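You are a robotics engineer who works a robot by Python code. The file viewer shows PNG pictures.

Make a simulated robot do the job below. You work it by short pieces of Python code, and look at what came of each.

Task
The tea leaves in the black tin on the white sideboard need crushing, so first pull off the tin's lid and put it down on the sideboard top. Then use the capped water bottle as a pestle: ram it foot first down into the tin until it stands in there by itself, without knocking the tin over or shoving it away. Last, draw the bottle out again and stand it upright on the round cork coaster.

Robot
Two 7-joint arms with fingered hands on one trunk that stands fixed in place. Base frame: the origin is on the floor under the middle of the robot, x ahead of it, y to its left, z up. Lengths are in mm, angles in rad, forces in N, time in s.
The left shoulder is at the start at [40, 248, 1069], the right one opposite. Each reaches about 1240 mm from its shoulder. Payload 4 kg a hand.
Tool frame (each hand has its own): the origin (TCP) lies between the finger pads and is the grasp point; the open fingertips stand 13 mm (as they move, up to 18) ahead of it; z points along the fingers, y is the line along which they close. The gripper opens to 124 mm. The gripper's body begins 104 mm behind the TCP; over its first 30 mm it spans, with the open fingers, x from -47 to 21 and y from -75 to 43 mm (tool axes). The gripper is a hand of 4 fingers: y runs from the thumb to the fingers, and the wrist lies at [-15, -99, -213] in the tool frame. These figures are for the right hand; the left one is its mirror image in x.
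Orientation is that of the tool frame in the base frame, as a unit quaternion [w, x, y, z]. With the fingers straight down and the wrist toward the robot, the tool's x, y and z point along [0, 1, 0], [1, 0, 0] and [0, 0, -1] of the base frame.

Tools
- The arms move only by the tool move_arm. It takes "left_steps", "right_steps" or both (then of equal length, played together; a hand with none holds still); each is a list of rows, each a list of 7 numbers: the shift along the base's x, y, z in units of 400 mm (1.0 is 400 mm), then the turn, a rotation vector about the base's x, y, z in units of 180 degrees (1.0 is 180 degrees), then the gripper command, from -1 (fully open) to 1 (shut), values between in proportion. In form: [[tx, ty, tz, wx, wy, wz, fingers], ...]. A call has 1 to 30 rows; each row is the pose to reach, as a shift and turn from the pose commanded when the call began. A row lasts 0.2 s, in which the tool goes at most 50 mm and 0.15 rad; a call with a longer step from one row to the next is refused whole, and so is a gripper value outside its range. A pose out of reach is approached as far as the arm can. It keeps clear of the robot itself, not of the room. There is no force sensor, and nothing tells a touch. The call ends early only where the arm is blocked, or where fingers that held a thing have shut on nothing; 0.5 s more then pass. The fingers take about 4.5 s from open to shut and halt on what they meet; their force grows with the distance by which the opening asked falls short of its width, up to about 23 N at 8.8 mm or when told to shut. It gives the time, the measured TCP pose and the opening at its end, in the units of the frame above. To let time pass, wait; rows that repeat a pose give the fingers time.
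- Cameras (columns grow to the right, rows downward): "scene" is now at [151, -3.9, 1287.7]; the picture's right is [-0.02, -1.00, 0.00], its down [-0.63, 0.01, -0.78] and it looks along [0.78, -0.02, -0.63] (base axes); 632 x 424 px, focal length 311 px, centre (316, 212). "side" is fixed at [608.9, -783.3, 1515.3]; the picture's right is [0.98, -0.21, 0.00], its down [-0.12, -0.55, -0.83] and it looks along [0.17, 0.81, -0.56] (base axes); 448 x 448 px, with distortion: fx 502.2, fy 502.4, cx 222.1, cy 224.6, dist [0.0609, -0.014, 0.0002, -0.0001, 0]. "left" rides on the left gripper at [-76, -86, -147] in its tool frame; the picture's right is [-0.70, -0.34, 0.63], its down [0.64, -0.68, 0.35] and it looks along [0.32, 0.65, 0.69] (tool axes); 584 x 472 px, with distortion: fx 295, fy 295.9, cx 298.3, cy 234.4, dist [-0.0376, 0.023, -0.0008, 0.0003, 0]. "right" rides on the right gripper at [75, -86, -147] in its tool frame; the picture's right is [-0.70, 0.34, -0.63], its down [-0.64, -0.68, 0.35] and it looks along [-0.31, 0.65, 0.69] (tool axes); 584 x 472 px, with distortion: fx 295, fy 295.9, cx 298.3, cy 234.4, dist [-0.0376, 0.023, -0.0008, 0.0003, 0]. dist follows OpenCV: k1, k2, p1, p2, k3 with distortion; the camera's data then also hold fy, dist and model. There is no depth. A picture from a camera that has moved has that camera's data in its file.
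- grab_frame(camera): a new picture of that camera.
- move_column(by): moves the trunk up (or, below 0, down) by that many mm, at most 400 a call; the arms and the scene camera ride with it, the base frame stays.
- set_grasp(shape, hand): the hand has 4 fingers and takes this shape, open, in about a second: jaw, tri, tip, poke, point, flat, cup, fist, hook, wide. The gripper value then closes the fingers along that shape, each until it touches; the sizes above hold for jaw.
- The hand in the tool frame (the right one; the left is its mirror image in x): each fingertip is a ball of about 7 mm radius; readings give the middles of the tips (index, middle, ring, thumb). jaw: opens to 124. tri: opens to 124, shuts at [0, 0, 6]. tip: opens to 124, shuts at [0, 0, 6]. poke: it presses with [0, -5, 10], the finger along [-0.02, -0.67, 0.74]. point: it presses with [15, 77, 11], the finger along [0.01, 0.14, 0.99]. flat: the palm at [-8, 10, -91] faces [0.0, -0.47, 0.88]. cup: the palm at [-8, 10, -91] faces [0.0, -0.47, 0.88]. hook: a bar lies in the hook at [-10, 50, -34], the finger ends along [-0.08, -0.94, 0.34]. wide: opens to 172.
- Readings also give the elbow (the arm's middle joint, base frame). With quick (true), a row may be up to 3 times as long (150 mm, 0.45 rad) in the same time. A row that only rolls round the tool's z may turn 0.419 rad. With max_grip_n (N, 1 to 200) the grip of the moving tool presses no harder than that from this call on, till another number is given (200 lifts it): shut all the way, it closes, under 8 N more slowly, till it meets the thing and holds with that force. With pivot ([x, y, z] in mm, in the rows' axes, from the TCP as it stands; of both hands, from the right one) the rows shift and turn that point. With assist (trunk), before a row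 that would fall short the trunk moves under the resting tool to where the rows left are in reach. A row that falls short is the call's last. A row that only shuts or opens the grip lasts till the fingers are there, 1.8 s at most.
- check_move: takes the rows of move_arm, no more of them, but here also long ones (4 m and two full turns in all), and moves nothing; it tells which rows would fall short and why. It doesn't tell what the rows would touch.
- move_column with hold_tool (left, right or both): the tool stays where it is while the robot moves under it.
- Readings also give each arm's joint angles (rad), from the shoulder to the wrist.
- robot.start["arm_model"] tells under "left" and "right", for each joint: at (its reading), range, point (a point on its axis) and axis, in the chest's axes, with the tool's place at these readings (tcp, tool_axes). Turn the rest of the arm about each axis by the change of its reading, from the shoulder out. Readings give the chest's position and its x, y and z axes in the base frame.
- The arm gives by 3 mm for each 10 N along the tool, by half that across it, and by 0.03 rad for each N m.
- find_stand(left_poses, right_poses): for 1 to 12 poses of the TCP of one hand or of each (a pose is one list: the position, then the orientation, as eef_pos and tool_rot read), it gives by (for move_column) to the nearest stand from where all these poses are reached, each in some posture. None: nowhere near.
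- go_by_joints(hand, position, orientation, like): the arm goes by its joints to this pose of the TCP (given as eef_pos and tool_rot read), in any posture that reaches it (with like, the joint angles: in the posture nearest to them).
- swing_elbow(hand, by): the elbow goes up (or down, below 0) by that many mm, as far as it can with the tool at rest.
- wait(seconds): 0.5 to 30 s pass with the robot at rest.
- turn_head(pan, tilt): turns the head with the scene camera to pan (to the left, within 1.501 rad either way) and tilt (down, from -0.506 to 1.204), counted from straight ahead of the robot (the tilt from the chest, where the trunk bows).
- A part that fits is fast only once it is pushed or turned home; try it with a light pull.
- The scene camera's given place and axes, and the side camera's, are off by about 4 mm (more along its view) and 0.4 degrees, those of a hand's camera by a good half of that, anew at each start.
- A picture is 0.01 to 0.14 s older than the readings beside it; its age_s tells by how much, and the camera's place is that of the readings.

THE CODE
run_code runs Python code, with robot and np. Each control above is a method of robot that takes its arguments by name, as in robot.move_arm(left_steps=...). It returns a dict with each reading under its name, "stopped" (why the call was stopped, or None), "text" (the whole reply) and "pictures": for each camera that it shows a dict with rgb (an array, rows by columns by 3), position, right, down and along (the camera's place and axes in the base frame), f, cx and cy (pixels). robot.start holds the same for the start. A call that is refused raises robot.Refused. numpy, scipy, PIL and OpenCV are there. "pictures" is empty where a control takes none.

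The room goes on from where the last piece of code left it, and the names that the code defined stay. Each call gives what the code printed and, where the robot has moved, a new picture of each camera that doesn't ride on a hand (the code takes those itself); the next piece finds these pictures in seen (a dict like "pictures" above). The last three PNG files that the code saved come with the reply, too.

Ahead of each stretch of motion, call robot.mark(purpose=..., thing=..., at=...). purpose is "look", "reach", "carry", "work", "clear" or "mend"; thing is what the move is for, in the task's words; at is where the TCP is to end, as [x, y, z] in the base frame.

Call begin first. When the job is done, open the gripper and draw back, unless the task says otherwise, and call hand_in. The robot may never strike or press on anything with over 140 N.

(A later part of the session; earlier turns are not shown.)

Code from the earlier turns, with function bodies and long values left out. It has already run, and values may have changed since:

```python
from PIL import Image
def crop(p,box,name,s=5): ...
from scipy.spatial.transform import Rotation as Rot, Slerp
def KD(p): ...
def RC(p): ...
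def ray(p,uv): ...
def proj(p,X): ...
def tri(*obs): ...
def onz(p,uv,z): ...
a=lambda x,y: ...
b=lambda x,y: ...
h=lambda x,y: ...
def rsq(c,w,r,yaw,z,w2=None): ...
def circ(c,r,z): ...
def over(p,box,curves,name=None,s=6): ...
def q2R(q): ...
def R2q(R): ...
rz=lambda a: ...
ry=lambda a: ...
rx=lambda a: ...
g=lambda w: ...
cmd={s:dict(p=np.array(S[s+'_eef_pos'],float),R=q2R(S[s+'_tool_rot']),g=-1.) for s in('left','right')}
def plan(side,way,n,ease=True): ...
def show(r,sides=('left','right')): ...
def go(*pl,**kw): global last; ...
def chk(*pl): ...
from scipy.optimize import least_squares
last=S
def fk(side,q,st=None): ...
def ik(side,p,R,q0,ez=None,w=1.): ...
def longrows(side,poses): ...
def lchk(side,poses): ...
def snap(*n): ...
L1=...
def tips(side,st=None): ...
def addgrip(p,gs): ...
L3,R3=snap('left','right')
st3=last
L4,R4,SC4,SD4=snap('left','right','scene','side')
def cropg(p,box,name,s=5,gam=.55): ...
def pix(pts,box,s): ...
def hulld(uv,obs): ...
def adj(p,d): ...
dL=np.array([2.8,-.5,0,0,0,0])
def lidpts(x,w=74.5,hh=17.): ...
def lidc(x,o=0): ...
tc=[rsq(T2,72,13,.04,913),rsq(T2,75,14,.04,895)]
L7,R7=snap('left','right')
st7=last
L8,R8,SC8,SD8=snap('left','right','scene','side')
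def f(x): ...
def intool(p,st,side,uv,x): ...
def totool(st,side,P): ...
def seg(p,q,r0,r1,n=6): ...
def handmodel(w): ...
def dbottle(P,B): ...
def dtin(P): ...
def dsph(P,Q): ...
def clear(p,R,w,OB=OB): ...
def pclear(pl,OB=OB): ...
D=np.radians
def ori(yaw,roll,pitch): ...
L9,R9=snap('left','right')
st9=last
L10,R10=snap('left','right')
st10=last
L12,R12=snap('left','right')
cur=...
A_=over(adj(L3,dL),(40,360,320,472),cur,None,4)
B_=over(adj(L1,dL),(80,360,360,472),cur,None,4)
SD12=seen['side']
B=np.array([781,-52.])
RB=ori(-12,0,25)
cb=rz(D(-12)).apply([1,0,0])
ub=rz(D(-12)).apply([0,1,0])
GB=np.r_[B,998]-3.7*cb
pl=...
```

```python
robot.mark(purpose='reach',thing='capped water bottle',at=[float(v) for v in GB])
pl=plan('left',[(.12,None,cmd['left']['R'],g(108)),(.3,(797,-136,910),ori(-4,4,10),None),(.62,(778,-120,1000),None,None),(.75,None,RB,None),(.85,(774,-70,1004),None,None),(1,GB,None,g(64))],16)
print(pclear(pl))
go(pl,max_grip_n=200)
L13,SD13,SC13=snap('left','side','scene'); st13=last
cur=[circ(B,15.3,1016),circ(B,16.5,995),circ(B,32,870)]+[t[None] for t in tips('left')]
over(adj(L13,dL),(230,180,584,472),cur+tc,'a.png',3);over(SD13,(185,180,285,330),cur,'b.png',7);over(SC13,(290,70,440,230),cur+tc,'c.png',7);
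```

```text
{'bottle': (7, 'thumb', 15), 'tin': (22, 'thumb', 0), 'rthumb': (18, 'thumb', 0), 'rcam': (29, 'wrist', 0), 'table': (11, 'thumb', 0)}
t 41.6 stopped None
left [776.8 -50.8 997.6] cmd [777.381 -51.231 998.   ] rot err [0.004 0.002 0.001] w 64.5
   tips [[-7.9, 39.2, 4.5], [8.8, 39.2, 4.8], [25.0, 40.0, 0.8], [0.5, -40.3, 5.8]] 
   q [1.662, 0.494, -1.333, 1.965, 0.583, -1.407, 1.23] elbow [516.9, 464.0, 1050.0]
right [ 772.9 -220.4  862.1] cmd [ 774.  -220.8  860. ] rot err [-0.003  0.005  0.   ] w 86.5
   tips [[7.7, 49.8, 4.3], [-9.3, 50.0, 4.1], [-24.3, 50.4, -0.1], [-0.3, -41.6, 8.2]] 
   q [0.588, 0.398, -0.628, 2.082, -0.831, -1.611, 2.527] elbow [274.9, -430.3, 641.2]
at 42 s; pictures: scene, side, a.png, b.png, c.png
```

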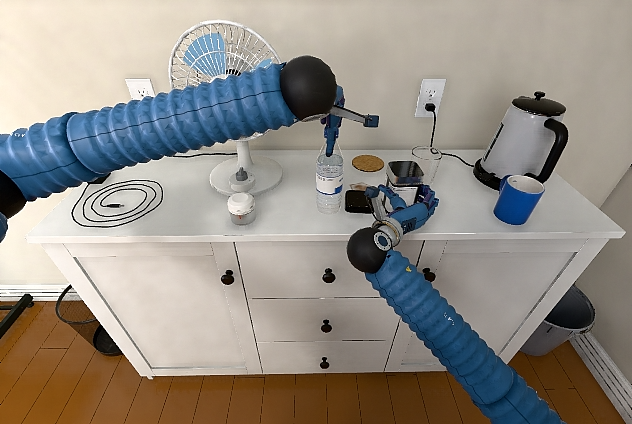

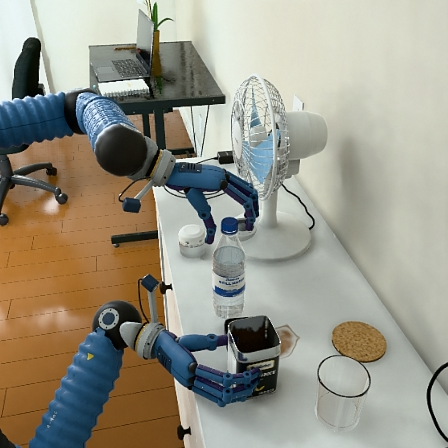

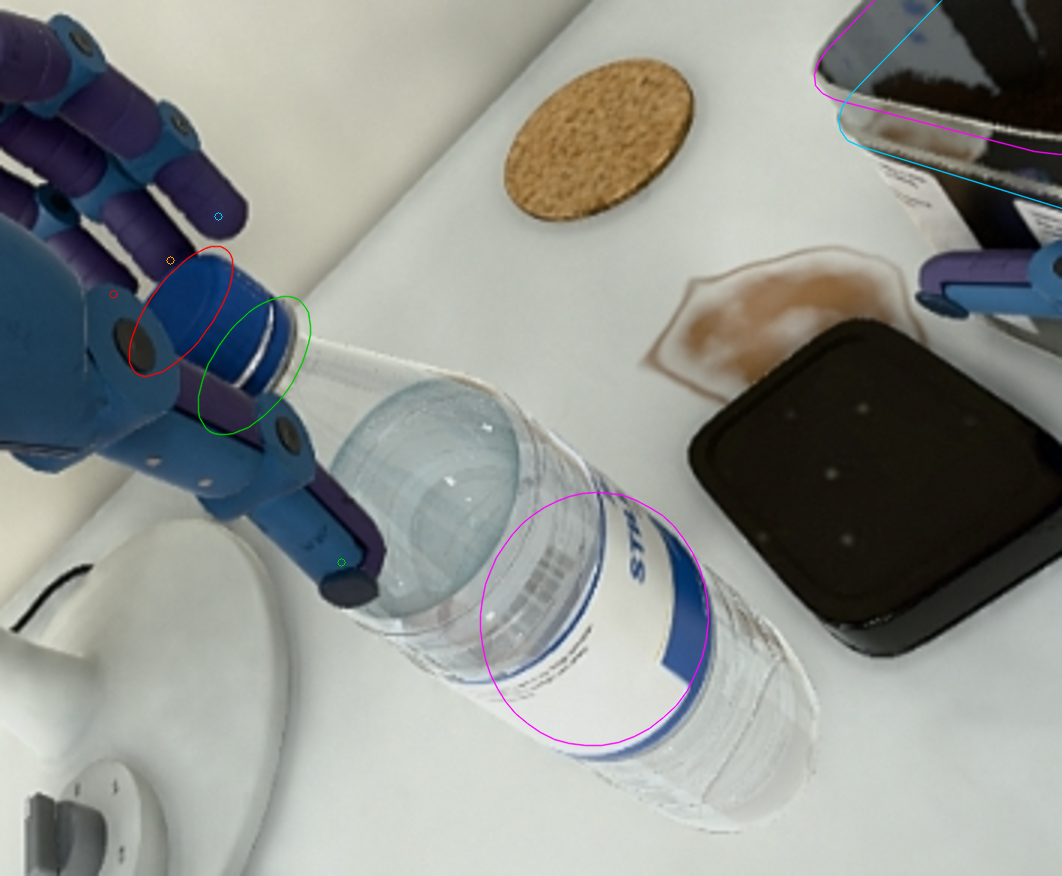

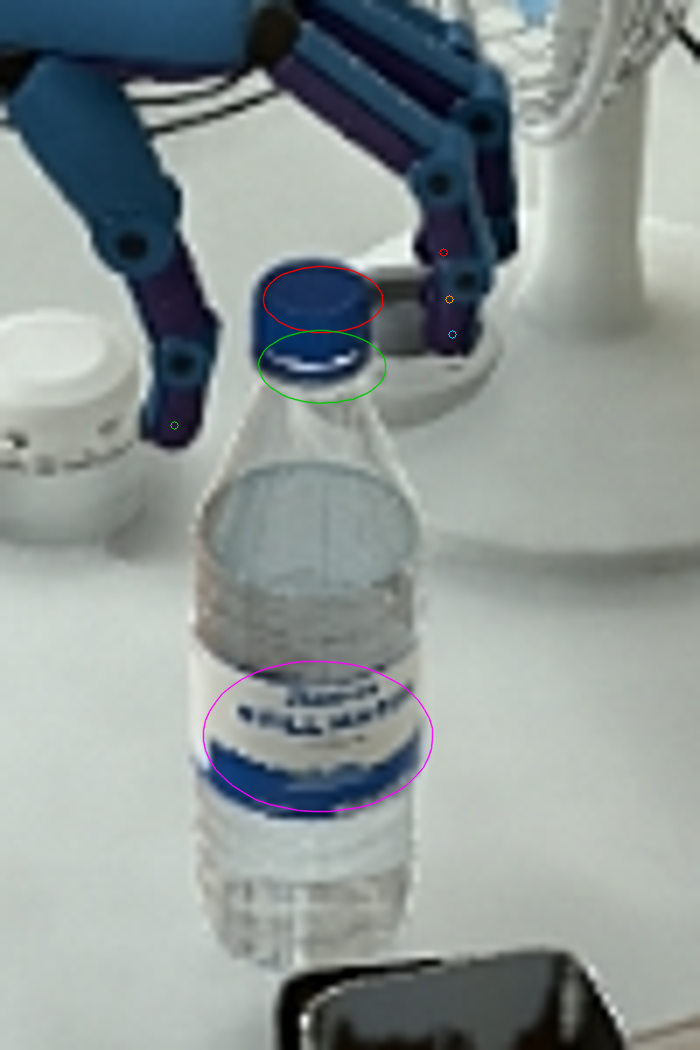

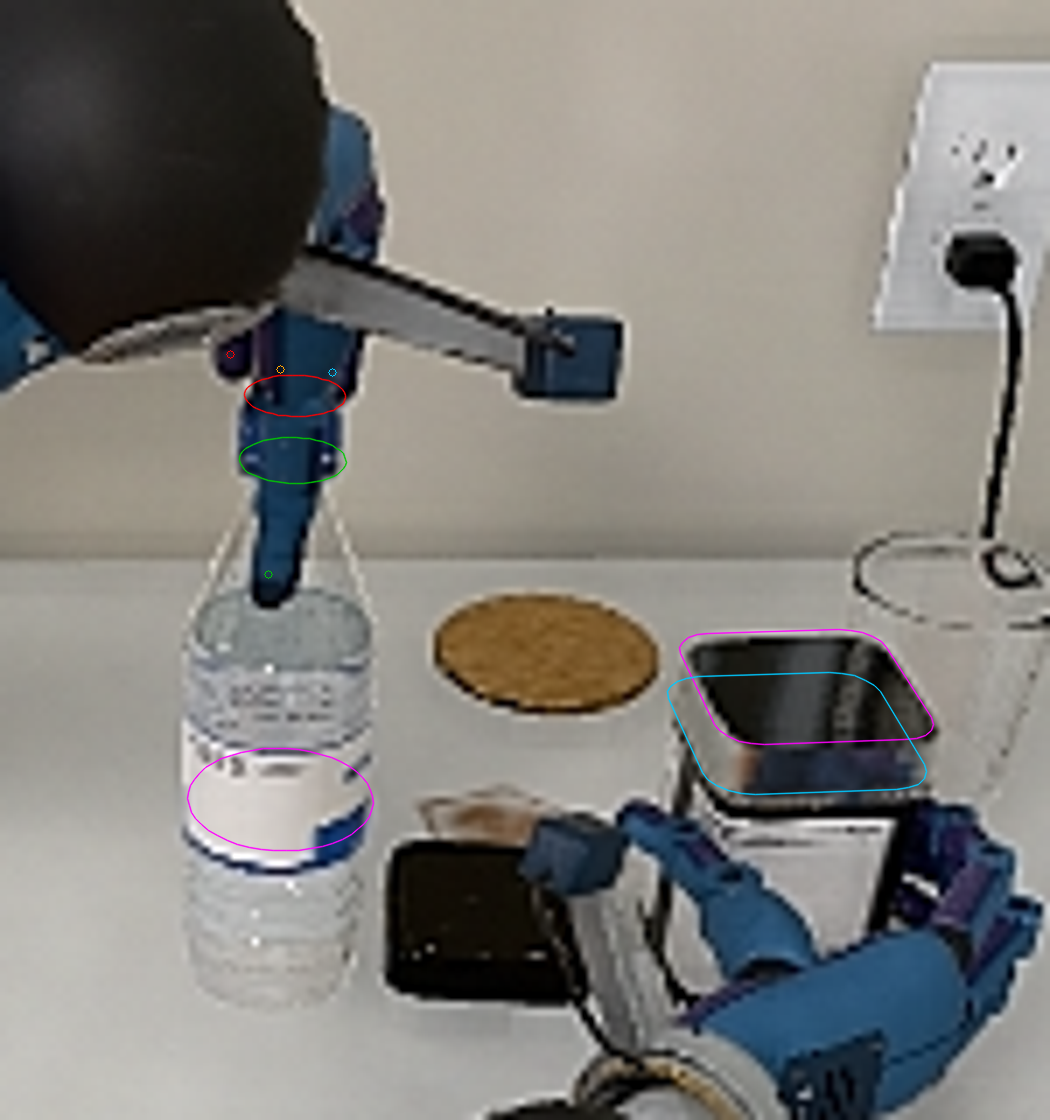

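```python
GB=GB-1.3*cb+1.0*ub
pl=plan('left',[(1,GB,None,g(50))],2)
go(addgrip(pl,[g(12),g(12)]))
L14,SD14,SC14=snap('left','side','scene'); st14=last
B0=(778,-50)
cur=[circ(B0,15.3,1016),circ(B0,16.5,995),circ(B0,32,870),circ(B0,32,810)]+[t[None] for t in tips('left')]
over(adj(L14,dL),(230,180,584,472),cur,'a.png',3);over(SD14,(185,180,285,330),cur,'b.png',7);over(SC14,(290,70,440,230),cur,'c.png',7);
```

```text
t 44.6 stopped None
left [776.2 -51.5 998.2] cmd [776.317 -49.982 998.   ] rot err [0.003 0.003 0.001] w 27.1
   tips [[-9.1, 22.7, 4.9], [9.3, 26.8, 5.7], [25.4, 17.1, 0.4], [1.5, -15.9, 6.8]] 
   q [1.662, 0.496, -1.332, 1.967, 0.586, -1.408, 1.229] elbow [511.9, 462.1, 1052.4]
right [ 772.9 -220.4  862.1] cmd [ 774.  -220.8  860. ] rot err [-0.003  0.005  0.   ] w 86.5
   tips [[7.7, 49.8, 4.3], [-9.3, 50.0, 4.1], [-24.3, 50.4, -0.1], [-0.3, -41.6, 8.2]] 
   q [0.588, 0.398, -0.628, 2.082, -0.831, -1.611, 2.527] elbow [277.9, -429.7, 639.8]
at 45 s; pictures: scene, side, a.png, b.png, c.png
```

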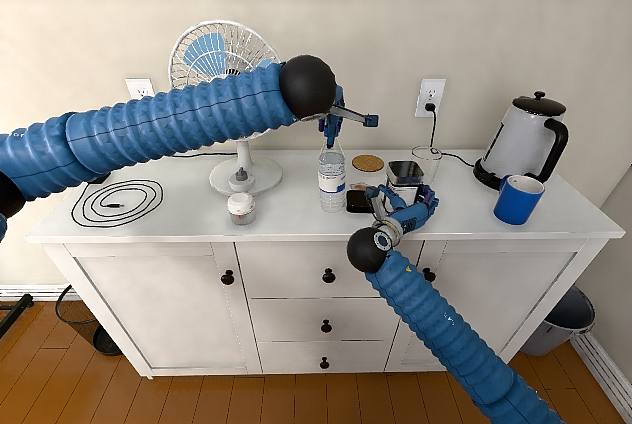

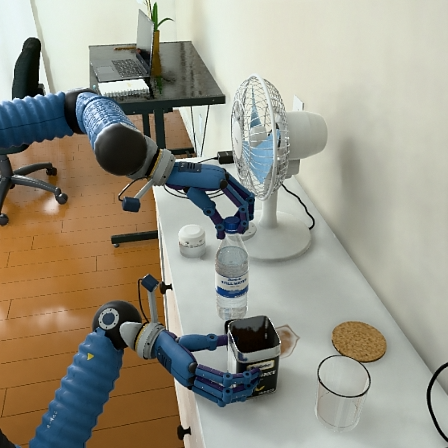

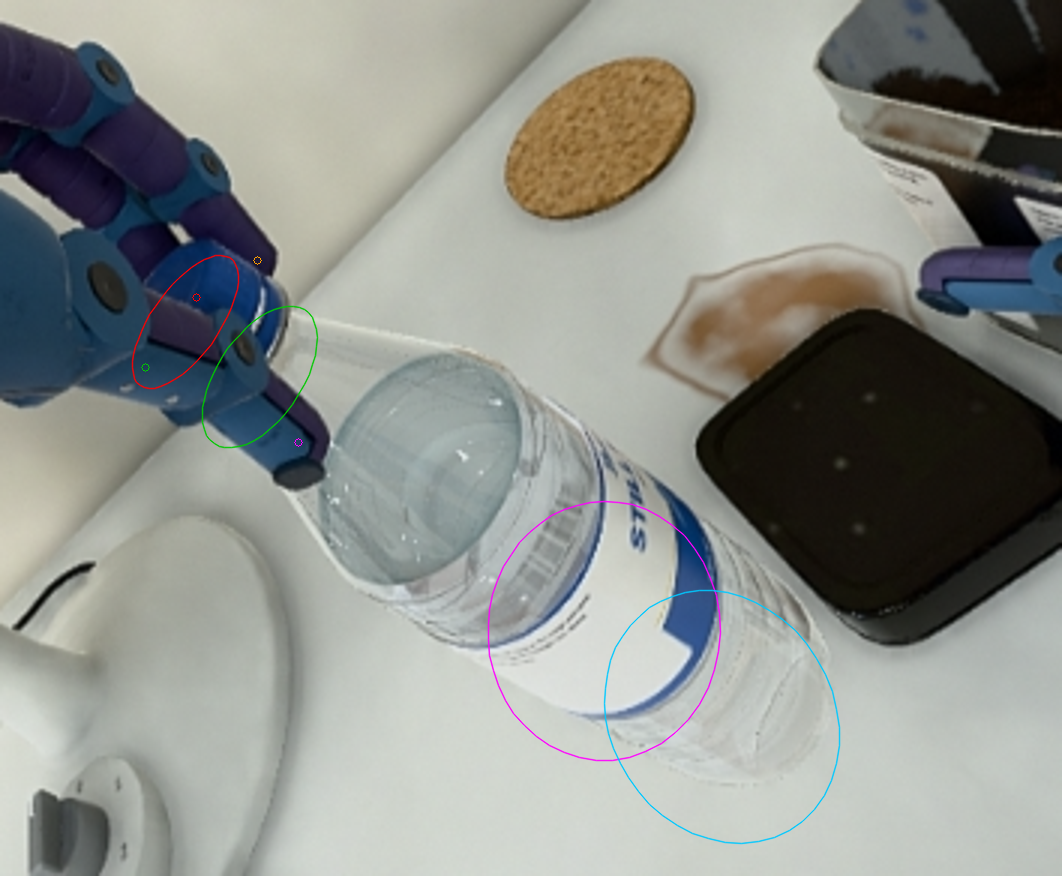

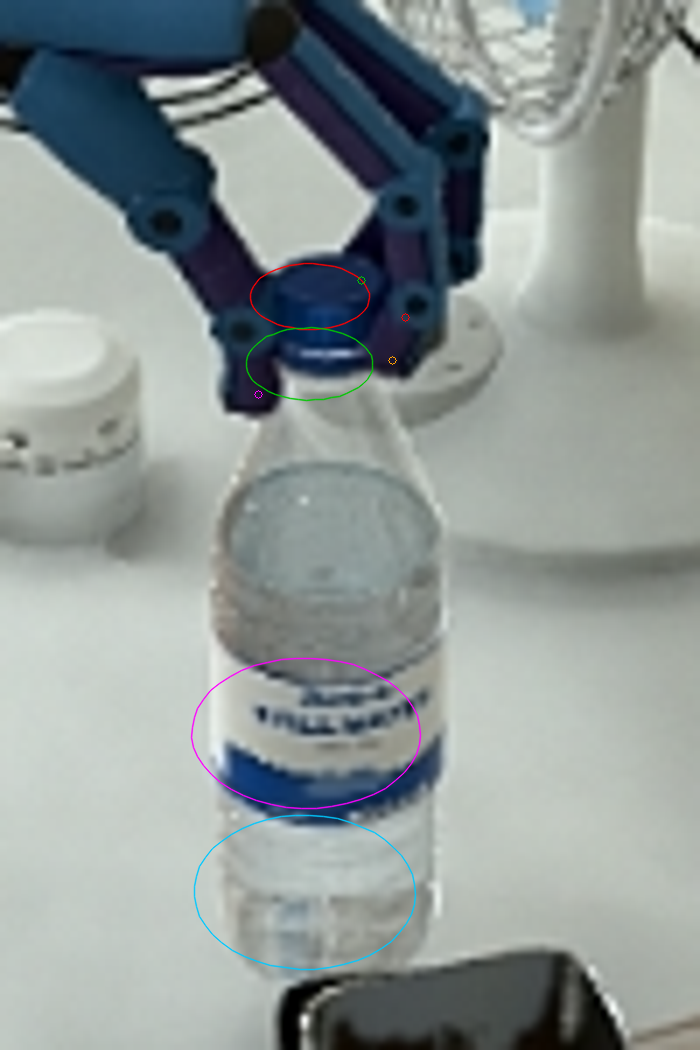

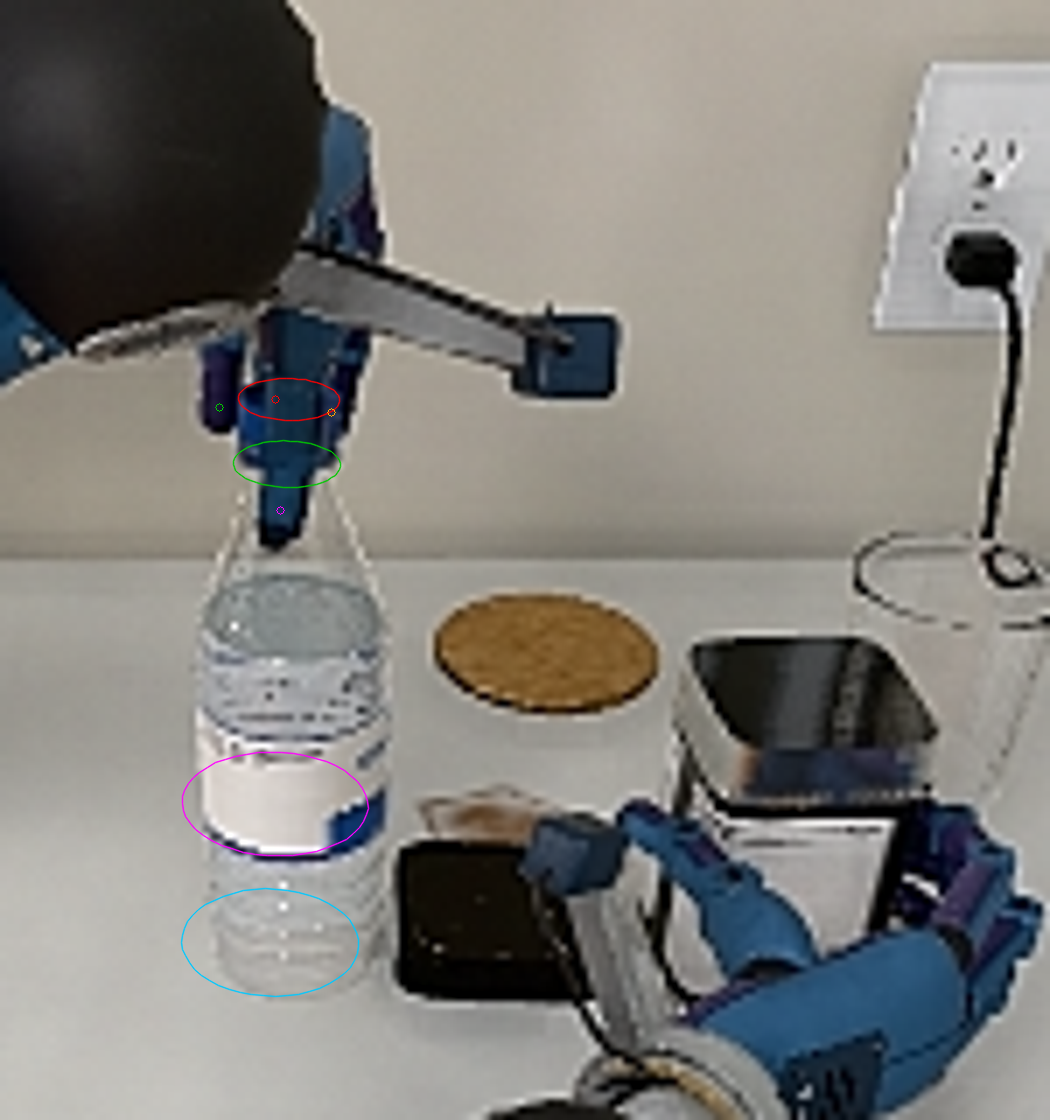

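```python
L15,SD15,SC15=snap('left','side','scene')
A_=over(adj(L14,dL),(230,180,400,380),[],None,4);B_=over(adj(L15,dL),(230,180,400,380),[],None,4);Image.fromarray((255*(np.hstack([A_,B_])/255.)**.65).astype(np.uint8)).save('a.png')
Image.fromarray(np.hstack([over(p,(195,195,270,330),[],None,6) for p in(SD13,SD14,SD15)])).save('b.png')
Image.fromarray(np.hstack([over(p,(300,105,365,225),[],None,7) for p in(SC13,SC14,SC15)])).save('c.png')
```

```text
at 45 s; pictures: a.png, b.png, c.png
```

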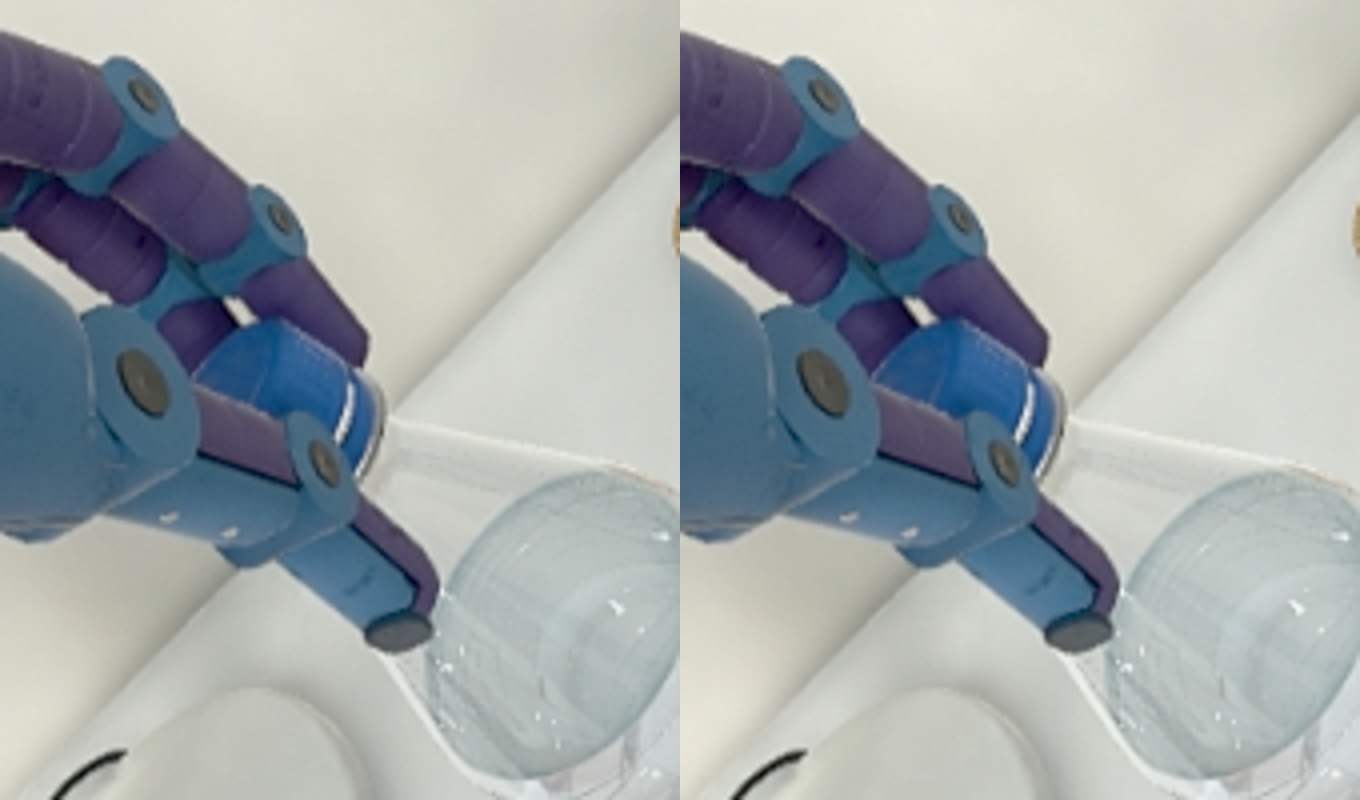

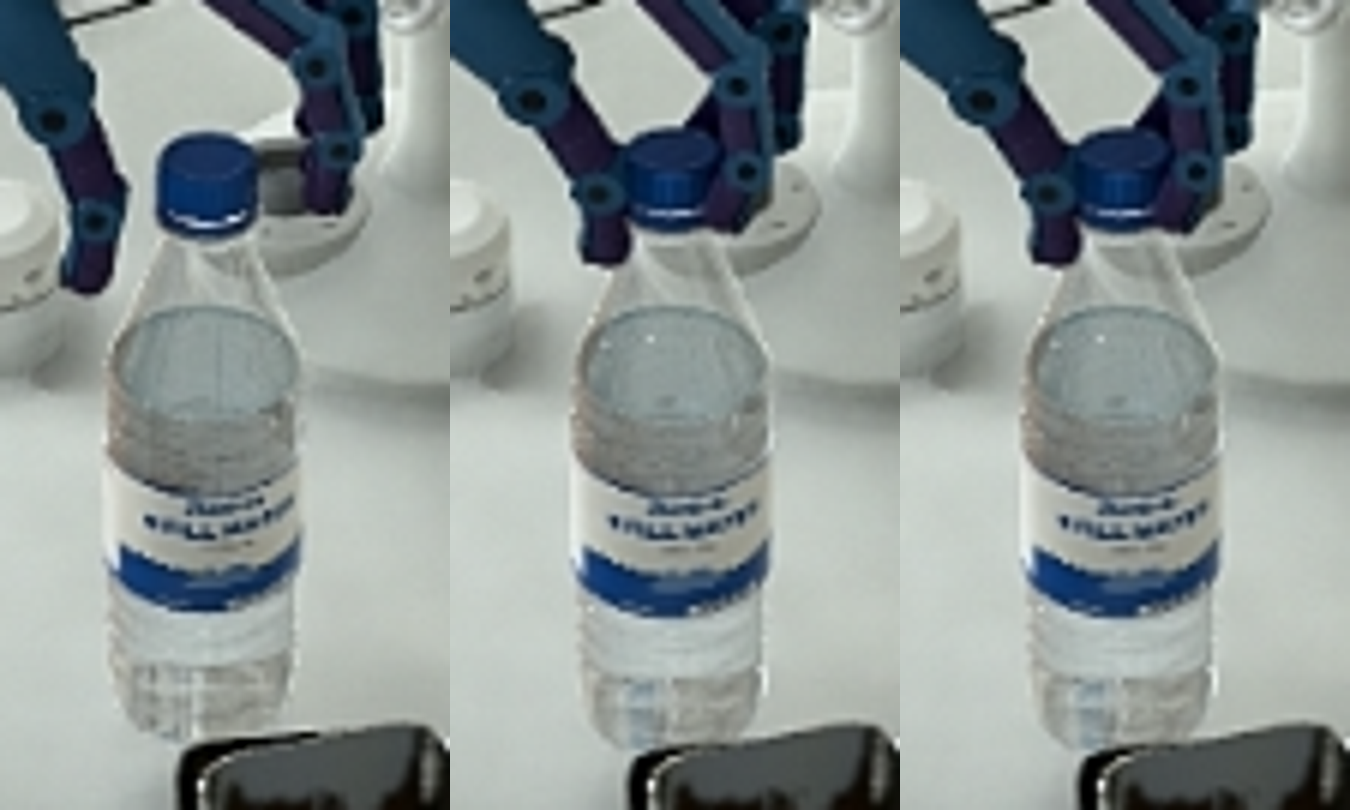

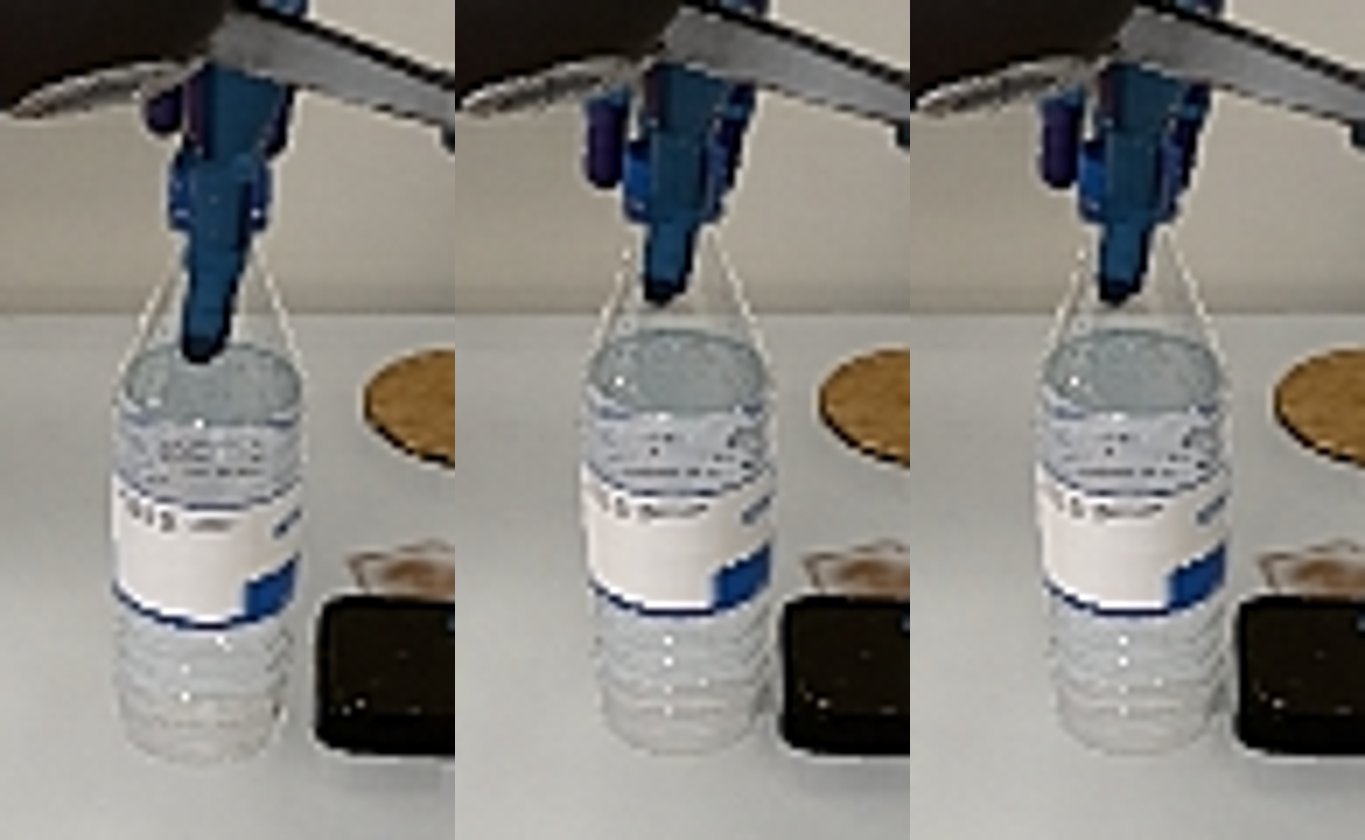

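```python
robot.mark(purpose='carry',thing='capped water bottle (to above the tin)',at=[774,-226,1125])
pl=plan('left',[(1,GB+[0,1,20],None,None)],4)
go(pl)
L16,SD16,SC16=snap('left','side','scene'); st16=last
A_=over(L15,(230,180,520,472),[],None,2);B_=over(L16,(230,180,520,472),[],None,2);Image.fromarray((255*(np.hstack([A_,B_])/255.)**.75).astype(np.uint8)).save('a.png')
Image.fromarray(np.hstack([over(p,(195,185,270,330),[],None,6) for p in(SD15,SD16)])).save('b.png')
Image.fromarray(np.hstack([over(p,(300,95,365,225),[],None,7) for p in(SC15,SC16)])).save('c.png')
```

```text
t 46.5 stopped None
left [ 775.7  -49.5 1018. ] cmd [ 776.317  -48.982 1018.   ] rot err [0.003 0.003 0.001] w 27.1
   tips [[-9.3, 23.9, 5.5], [9.3, 26.8, 5.7], [25.4, 17.1, 0.4], [-1.1, -16.0, 8.1]] 
   q [1.691, 0.496, -1.323, 1.962, 0.62, -1.415, 1.22] elbow [516.4, 463.2, 1061.6]
right [ 773.  -220.3  862.1] cmd [ 774.  -220.8  860. ] rot err [-0.003  0.005  0.   ] w 86.5
   tips [[8.3, 49.0, 4.7], [-9.3, 50.0, 4.1], [-24.3, 50.4, -0.1], [-0.3, -41.6, 8.2]] 
   q [0.59, 0.398, -0.628, 2.084, -0.831, -1.611, 2.525] elbow [277.9, -429.7, 639.8]
at 46 s; pictures: scene, side, a.png, b.png, c.png
```

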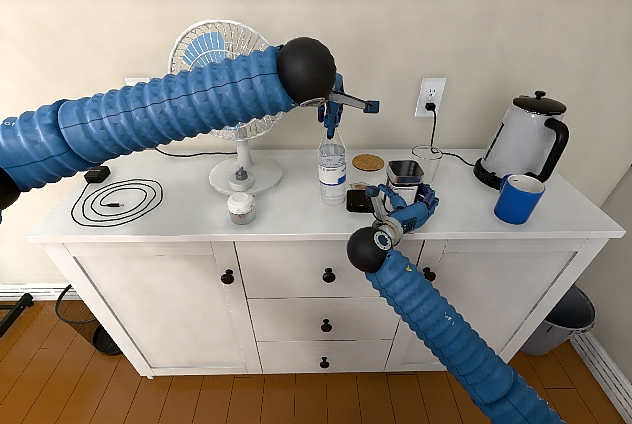

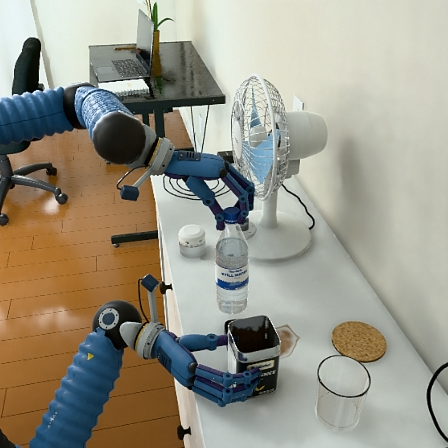

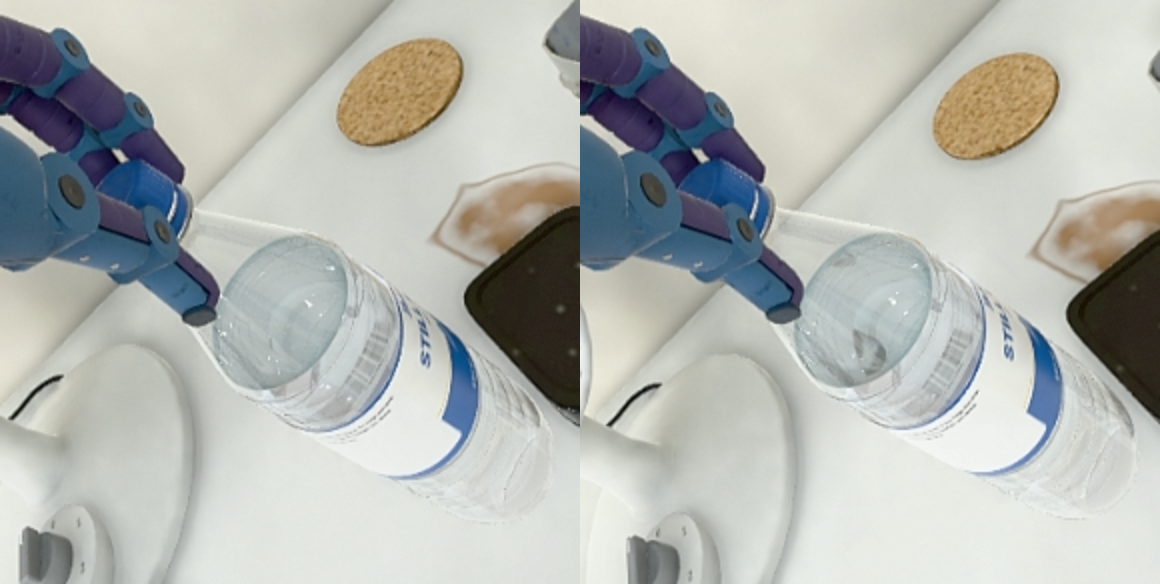

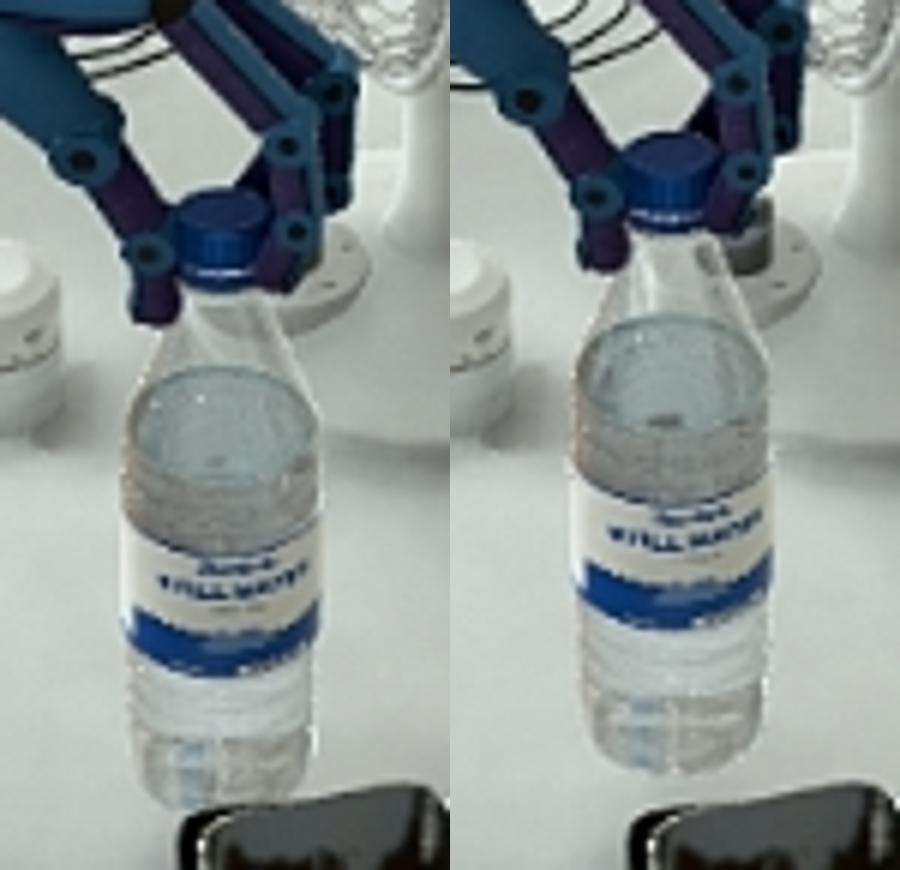

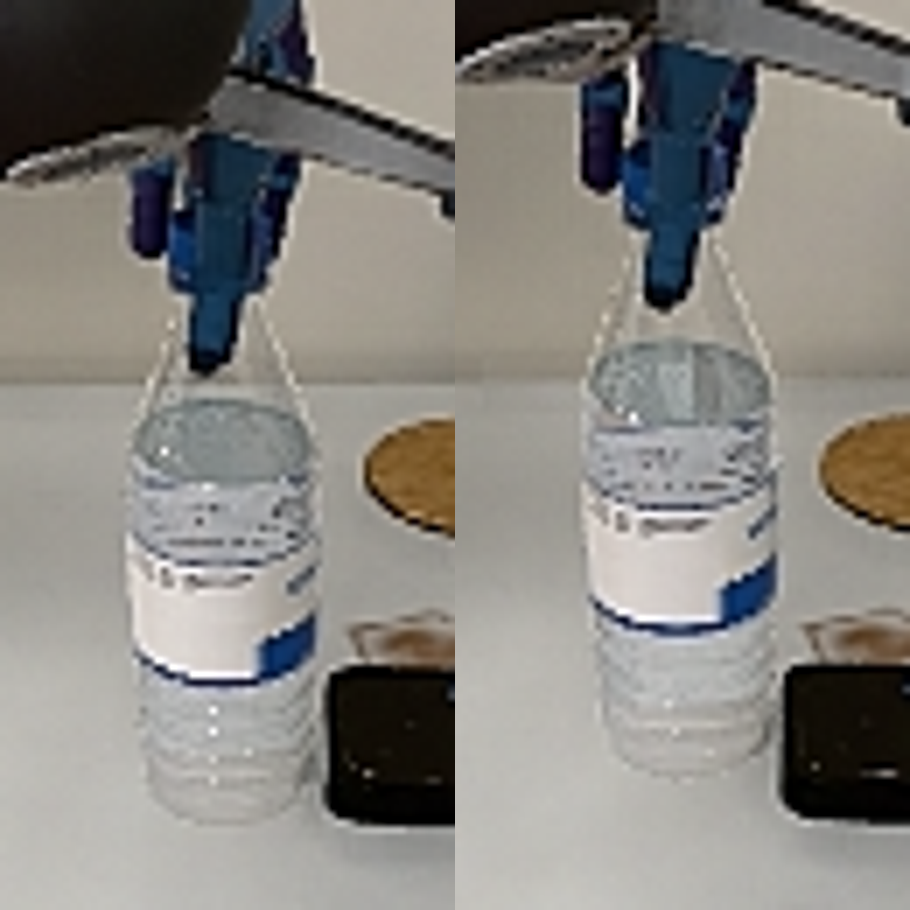

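```python
RB2=Rot.from_rotvec([.046,.009,0])*RB
pl=plan('left',[(.35,(776,-75,1100),None,None),(.65,(775,-155,1135),None,None),(1,(775,-224.5,1122),RB2,None)],14)
print(pl['dp'])
go(pl)
L17,R17,SD17,SC17=snap('left','right','side','scene'); st17=last
cropg(L17,(270,220,570,472),'a.png',4,.8);crop(R17,(0,0,400,400),'b.png',3)
Image.fromarray(np.hstack([over(SD17,(195,180,305,380),[],None,5),over(SC17,(355,20,465,220),[],None,5)])).save('c.png')
```

```text
34.450630371292
t 50.3 stopped None
left [ 774.6 -223.3 1121.6] cmd [ 775.  -224.5 1122. ] rot err [0.    0.003 0.002] w 26.7
   tips [[-9.1, 23.3, 4.1], [9.2, 25.9, 5.4], [25.4, 17.1, 0.4], [-1.1, -16.0, 8.1]] 
   q [1.864, 0.138, -1.316, 1.651, 0.709, -1.524, 1.201] elbow [553.9, 284.7, 1153.0]
right [ 773.  -220.7  862. ] cmd [ 774.  -220.8  860. ] rot err [-0.003  0.005  0.   ] w 86.5
   tips [[8.3, 49.0, 4.7], [-9.3, 50.0, 4.1], [-24.3, 50.4, -0.1], [-0.3, -41.6, 8.2]] 
   q [0.59, 0.396, -0.63, 2.082, -0.833, -1.613, 2.525] elbow [275.0, -427.5, 642.9]
at 50 s; pictures: scene, side, a.png, b.png, c.png
```

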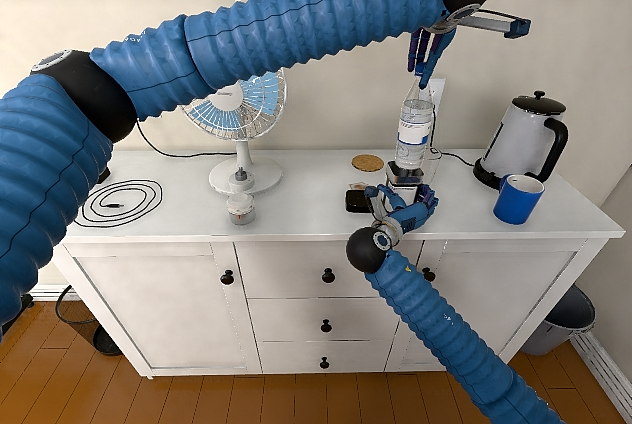

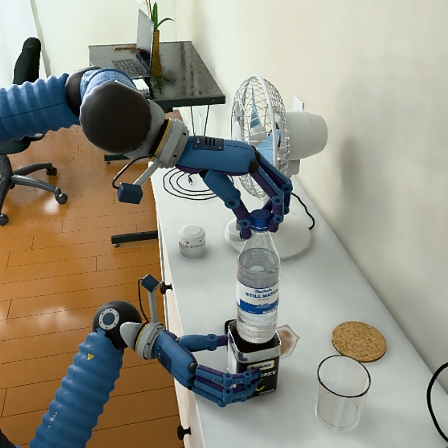

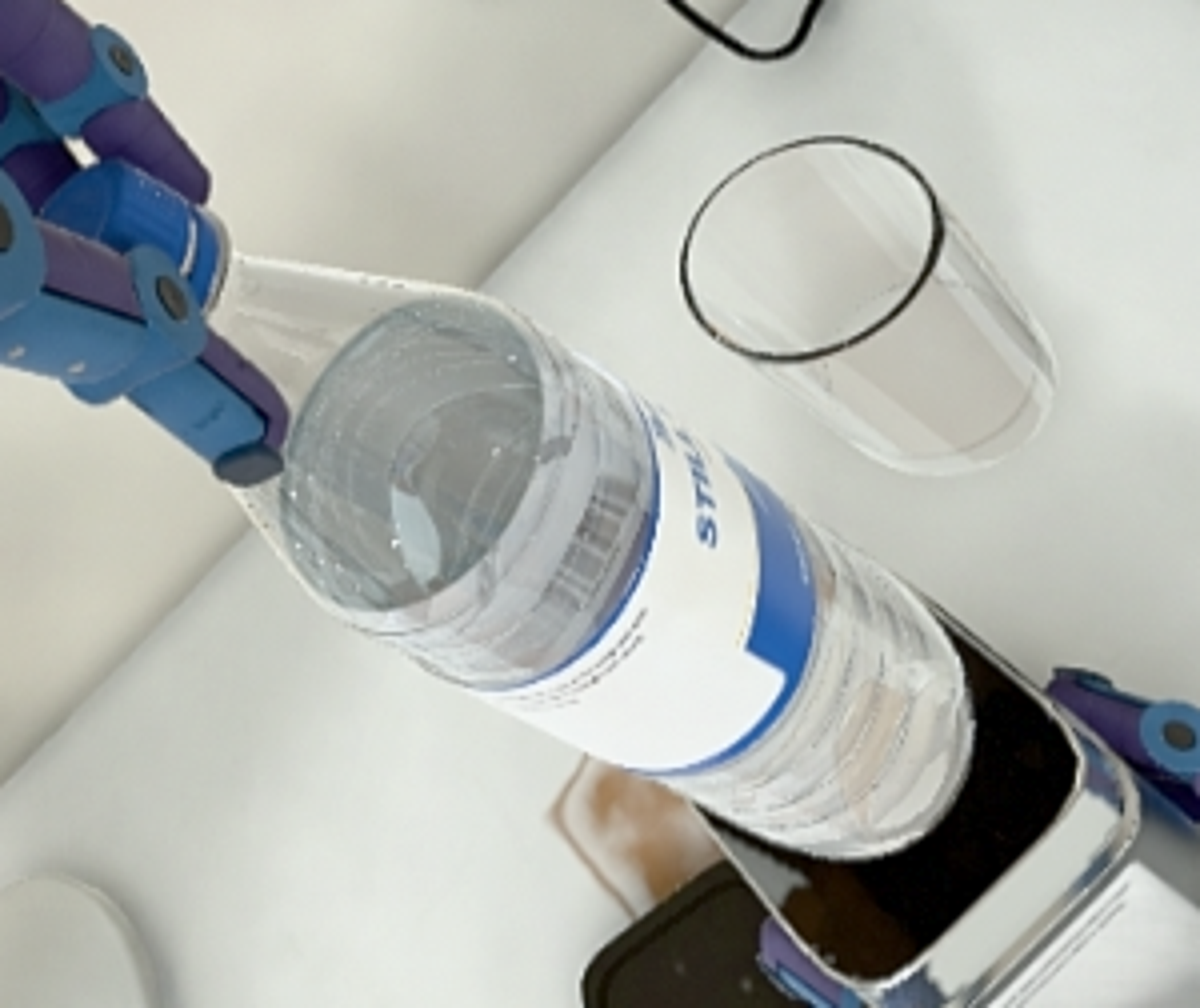

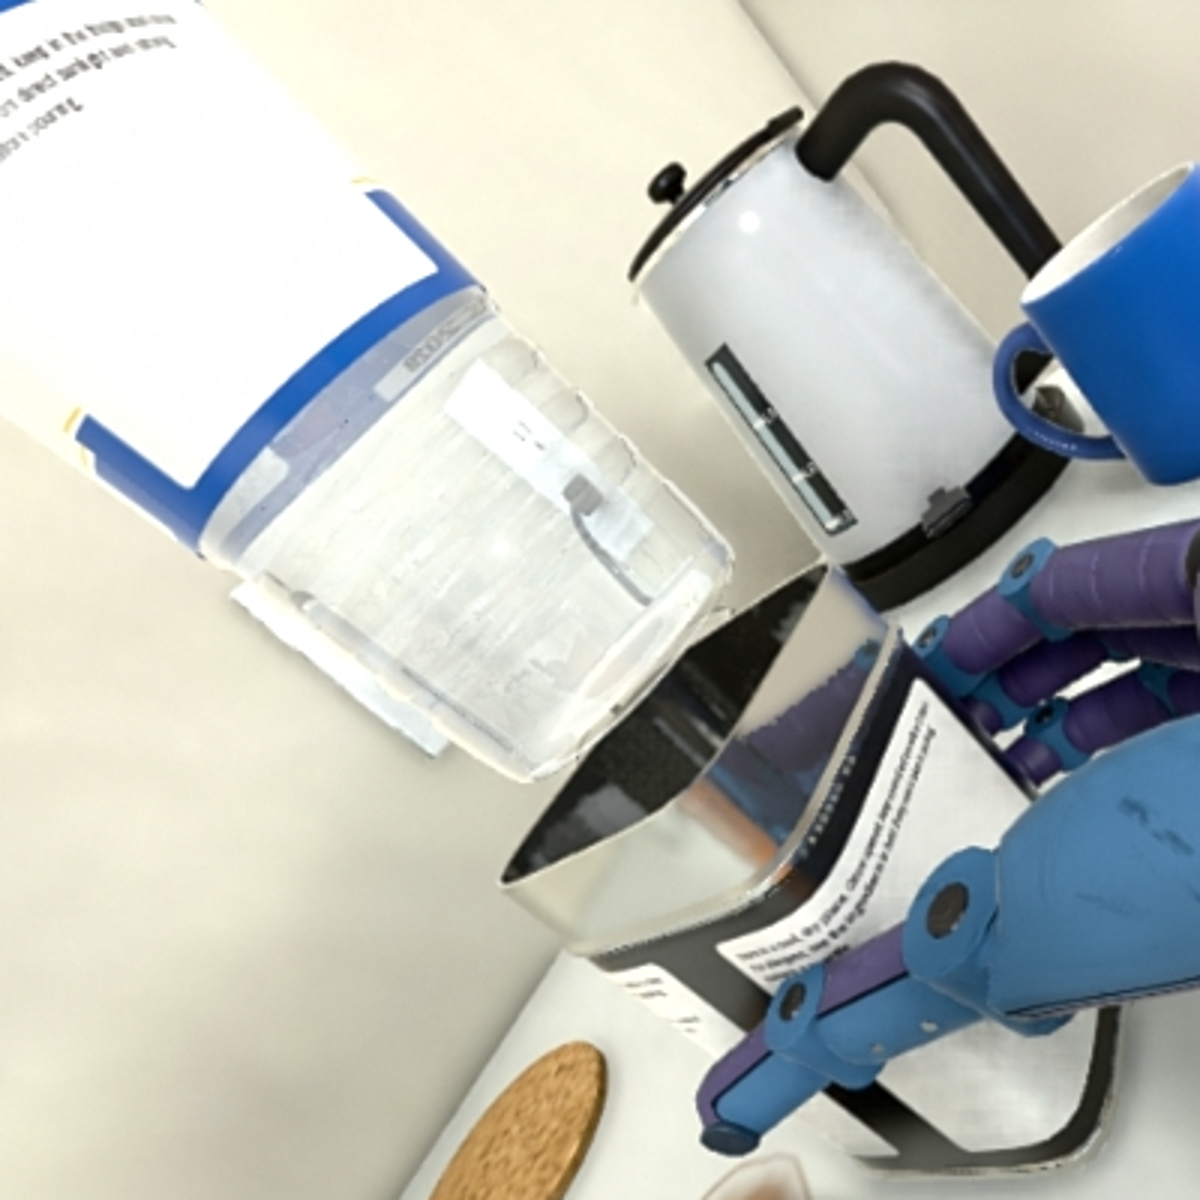

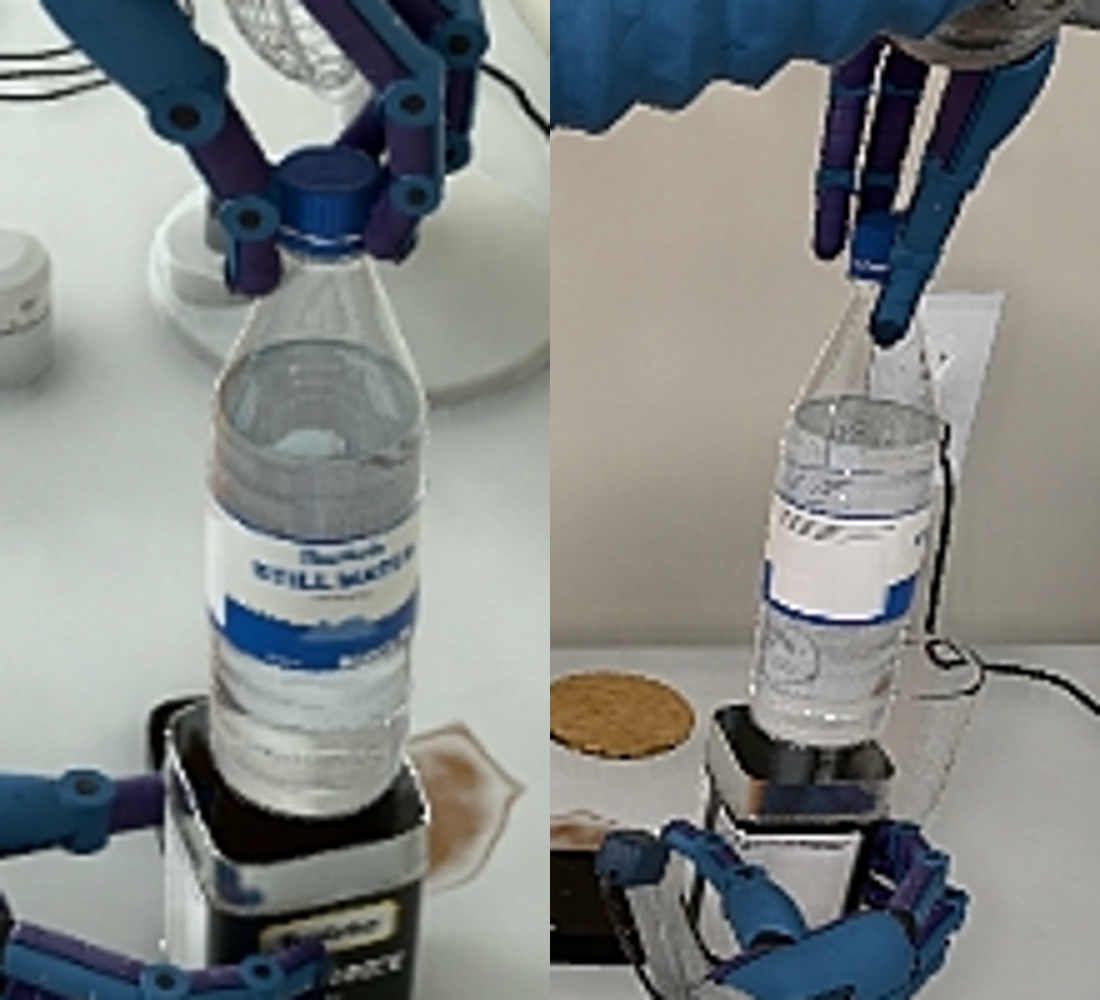

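```python
cams=[adj(L17,dL),R17,SD17,SC17]
rim=[pix([(935,598),(1000,662),(1060,722),(1082,760),(1076,800),(1000,895),(920,975),(885,988),(845,978),(770,905),(700,812)],(270,220),4),
     pix([(502,881),(530,830),(580,762),(690,648),(760,600),(826,565),(790,650),(725,745),(660,810),(580,855)],(0,0),3),
     pix([(135,205),(160,172),(300,135),(470,110),(530,125),(600,240),(652,345),(648,390),(600,418),(450,452),(290,482),(245,470),(190,360)],(215,305),10),
     pix([(686,650),(705,638),(780,636),(860,636),(885,655),(936,725),(925,743),(840,748),(755,748),(725,728)],(290,70),7)]
rimcam=[cams[0],R17,SD12,SC14]
sil=[pix([(600,368),(680,424),(740,462),(800,517),(880,565),(480,702),(560,740),(630,768),(760,832)],(270,220),4),
     pix([(400,205),(440,245),(482,287),(560,380),(680,492),(95,470),(150,515),(197,552),(400,700),(470,750)],(0,0),3),
     pix([(208,505),(208,560),(209,610),(211,720),(426,500),(423,560),(419,610),(412,720),(215,400),(429,410)],(195,180),5),
     pix([(772-550,500),(765-550,560),(762-550,595),(752-550,690),(933-550,505),(922-550,570),(915-550,600),(897-550,700),(788-550,425),(947-550,430)],(355,20),5)]
def raydist(p,uv,P0,ax):
    o,d=ray(p,uv);n=np.cross(d,ax);return abs((P0-o)@n)/np.linalg.norm(n)
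def f(x):
    r=[];ax=np.array([x[7],x[8],1.])
    for i in range(4):
        off=x[10+3*i:13+3*i]
        r+=list(hulld(proj(rimcam[i],rsq(x[:2],x[3],13,x[4],x[2])+off),rim[i])/.6)
        r+=[(raydist(cams[i],uv,np.array([x[5],x[6],935])+off,ax)-x[9])/.7 for uv in sil[i]]
    return np.r_[r,x[10:]/3]
s=least_squares(f,np.r_[781,-226,913,72,.04,781,-226,0,0,32,np.zeros(12)],loss='soft_l1');Z=s.x
print('tin',Z[:5],'bottle foot',Z[5:7],'tilt',Z[7:9],'r',Z[9],'\n',Z[10:].reshape(4,3),s.fun.std(),np.abs(s.fun).max())
def bc(z,r,o): return circ(Z[5:7]+Z[7:9]*(z-935),r,z)+o
ims=[]
for i,(box,sc_) in enumerate([((270,220,570,472),4),((0,0,400,400),3),((195,180,305,380),5),((355,20,465,220),5)]):
    o=Z[10+3*i:13+3*i]
    ims.append(over(cams[i],box,[rsq(Z[:2],Z[3],13,Z[4],Z[2])+o,bc(927,26,o),bc(937,Z[9],o),bc(992,Z[9],o),bc(1140,15,o)],None,sc_))
Image.fromarray(ims[0]).save('a.png');Image.fromarray(ims[1]).save('b.png');Image.fromarray(np.hstack(ims[2:])).save('c.png')
```

```text
tin [ 781.922 -228.515  911.966   71.691    0.077] bottle foot [ 784.495 -233.828] tilt [-0.004  0.052] r 32.157537211987616 
 [[ 2.134  1.654  0.347]
 [ 1.761 -2.753 -1.446]
 [-1.659  1.465  1.998]
 [-2.263 -0.759 -0.726]] 1.118150328411587 5.272799925844035
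at 50 s; pictures: a.png, b.png, c.png
```

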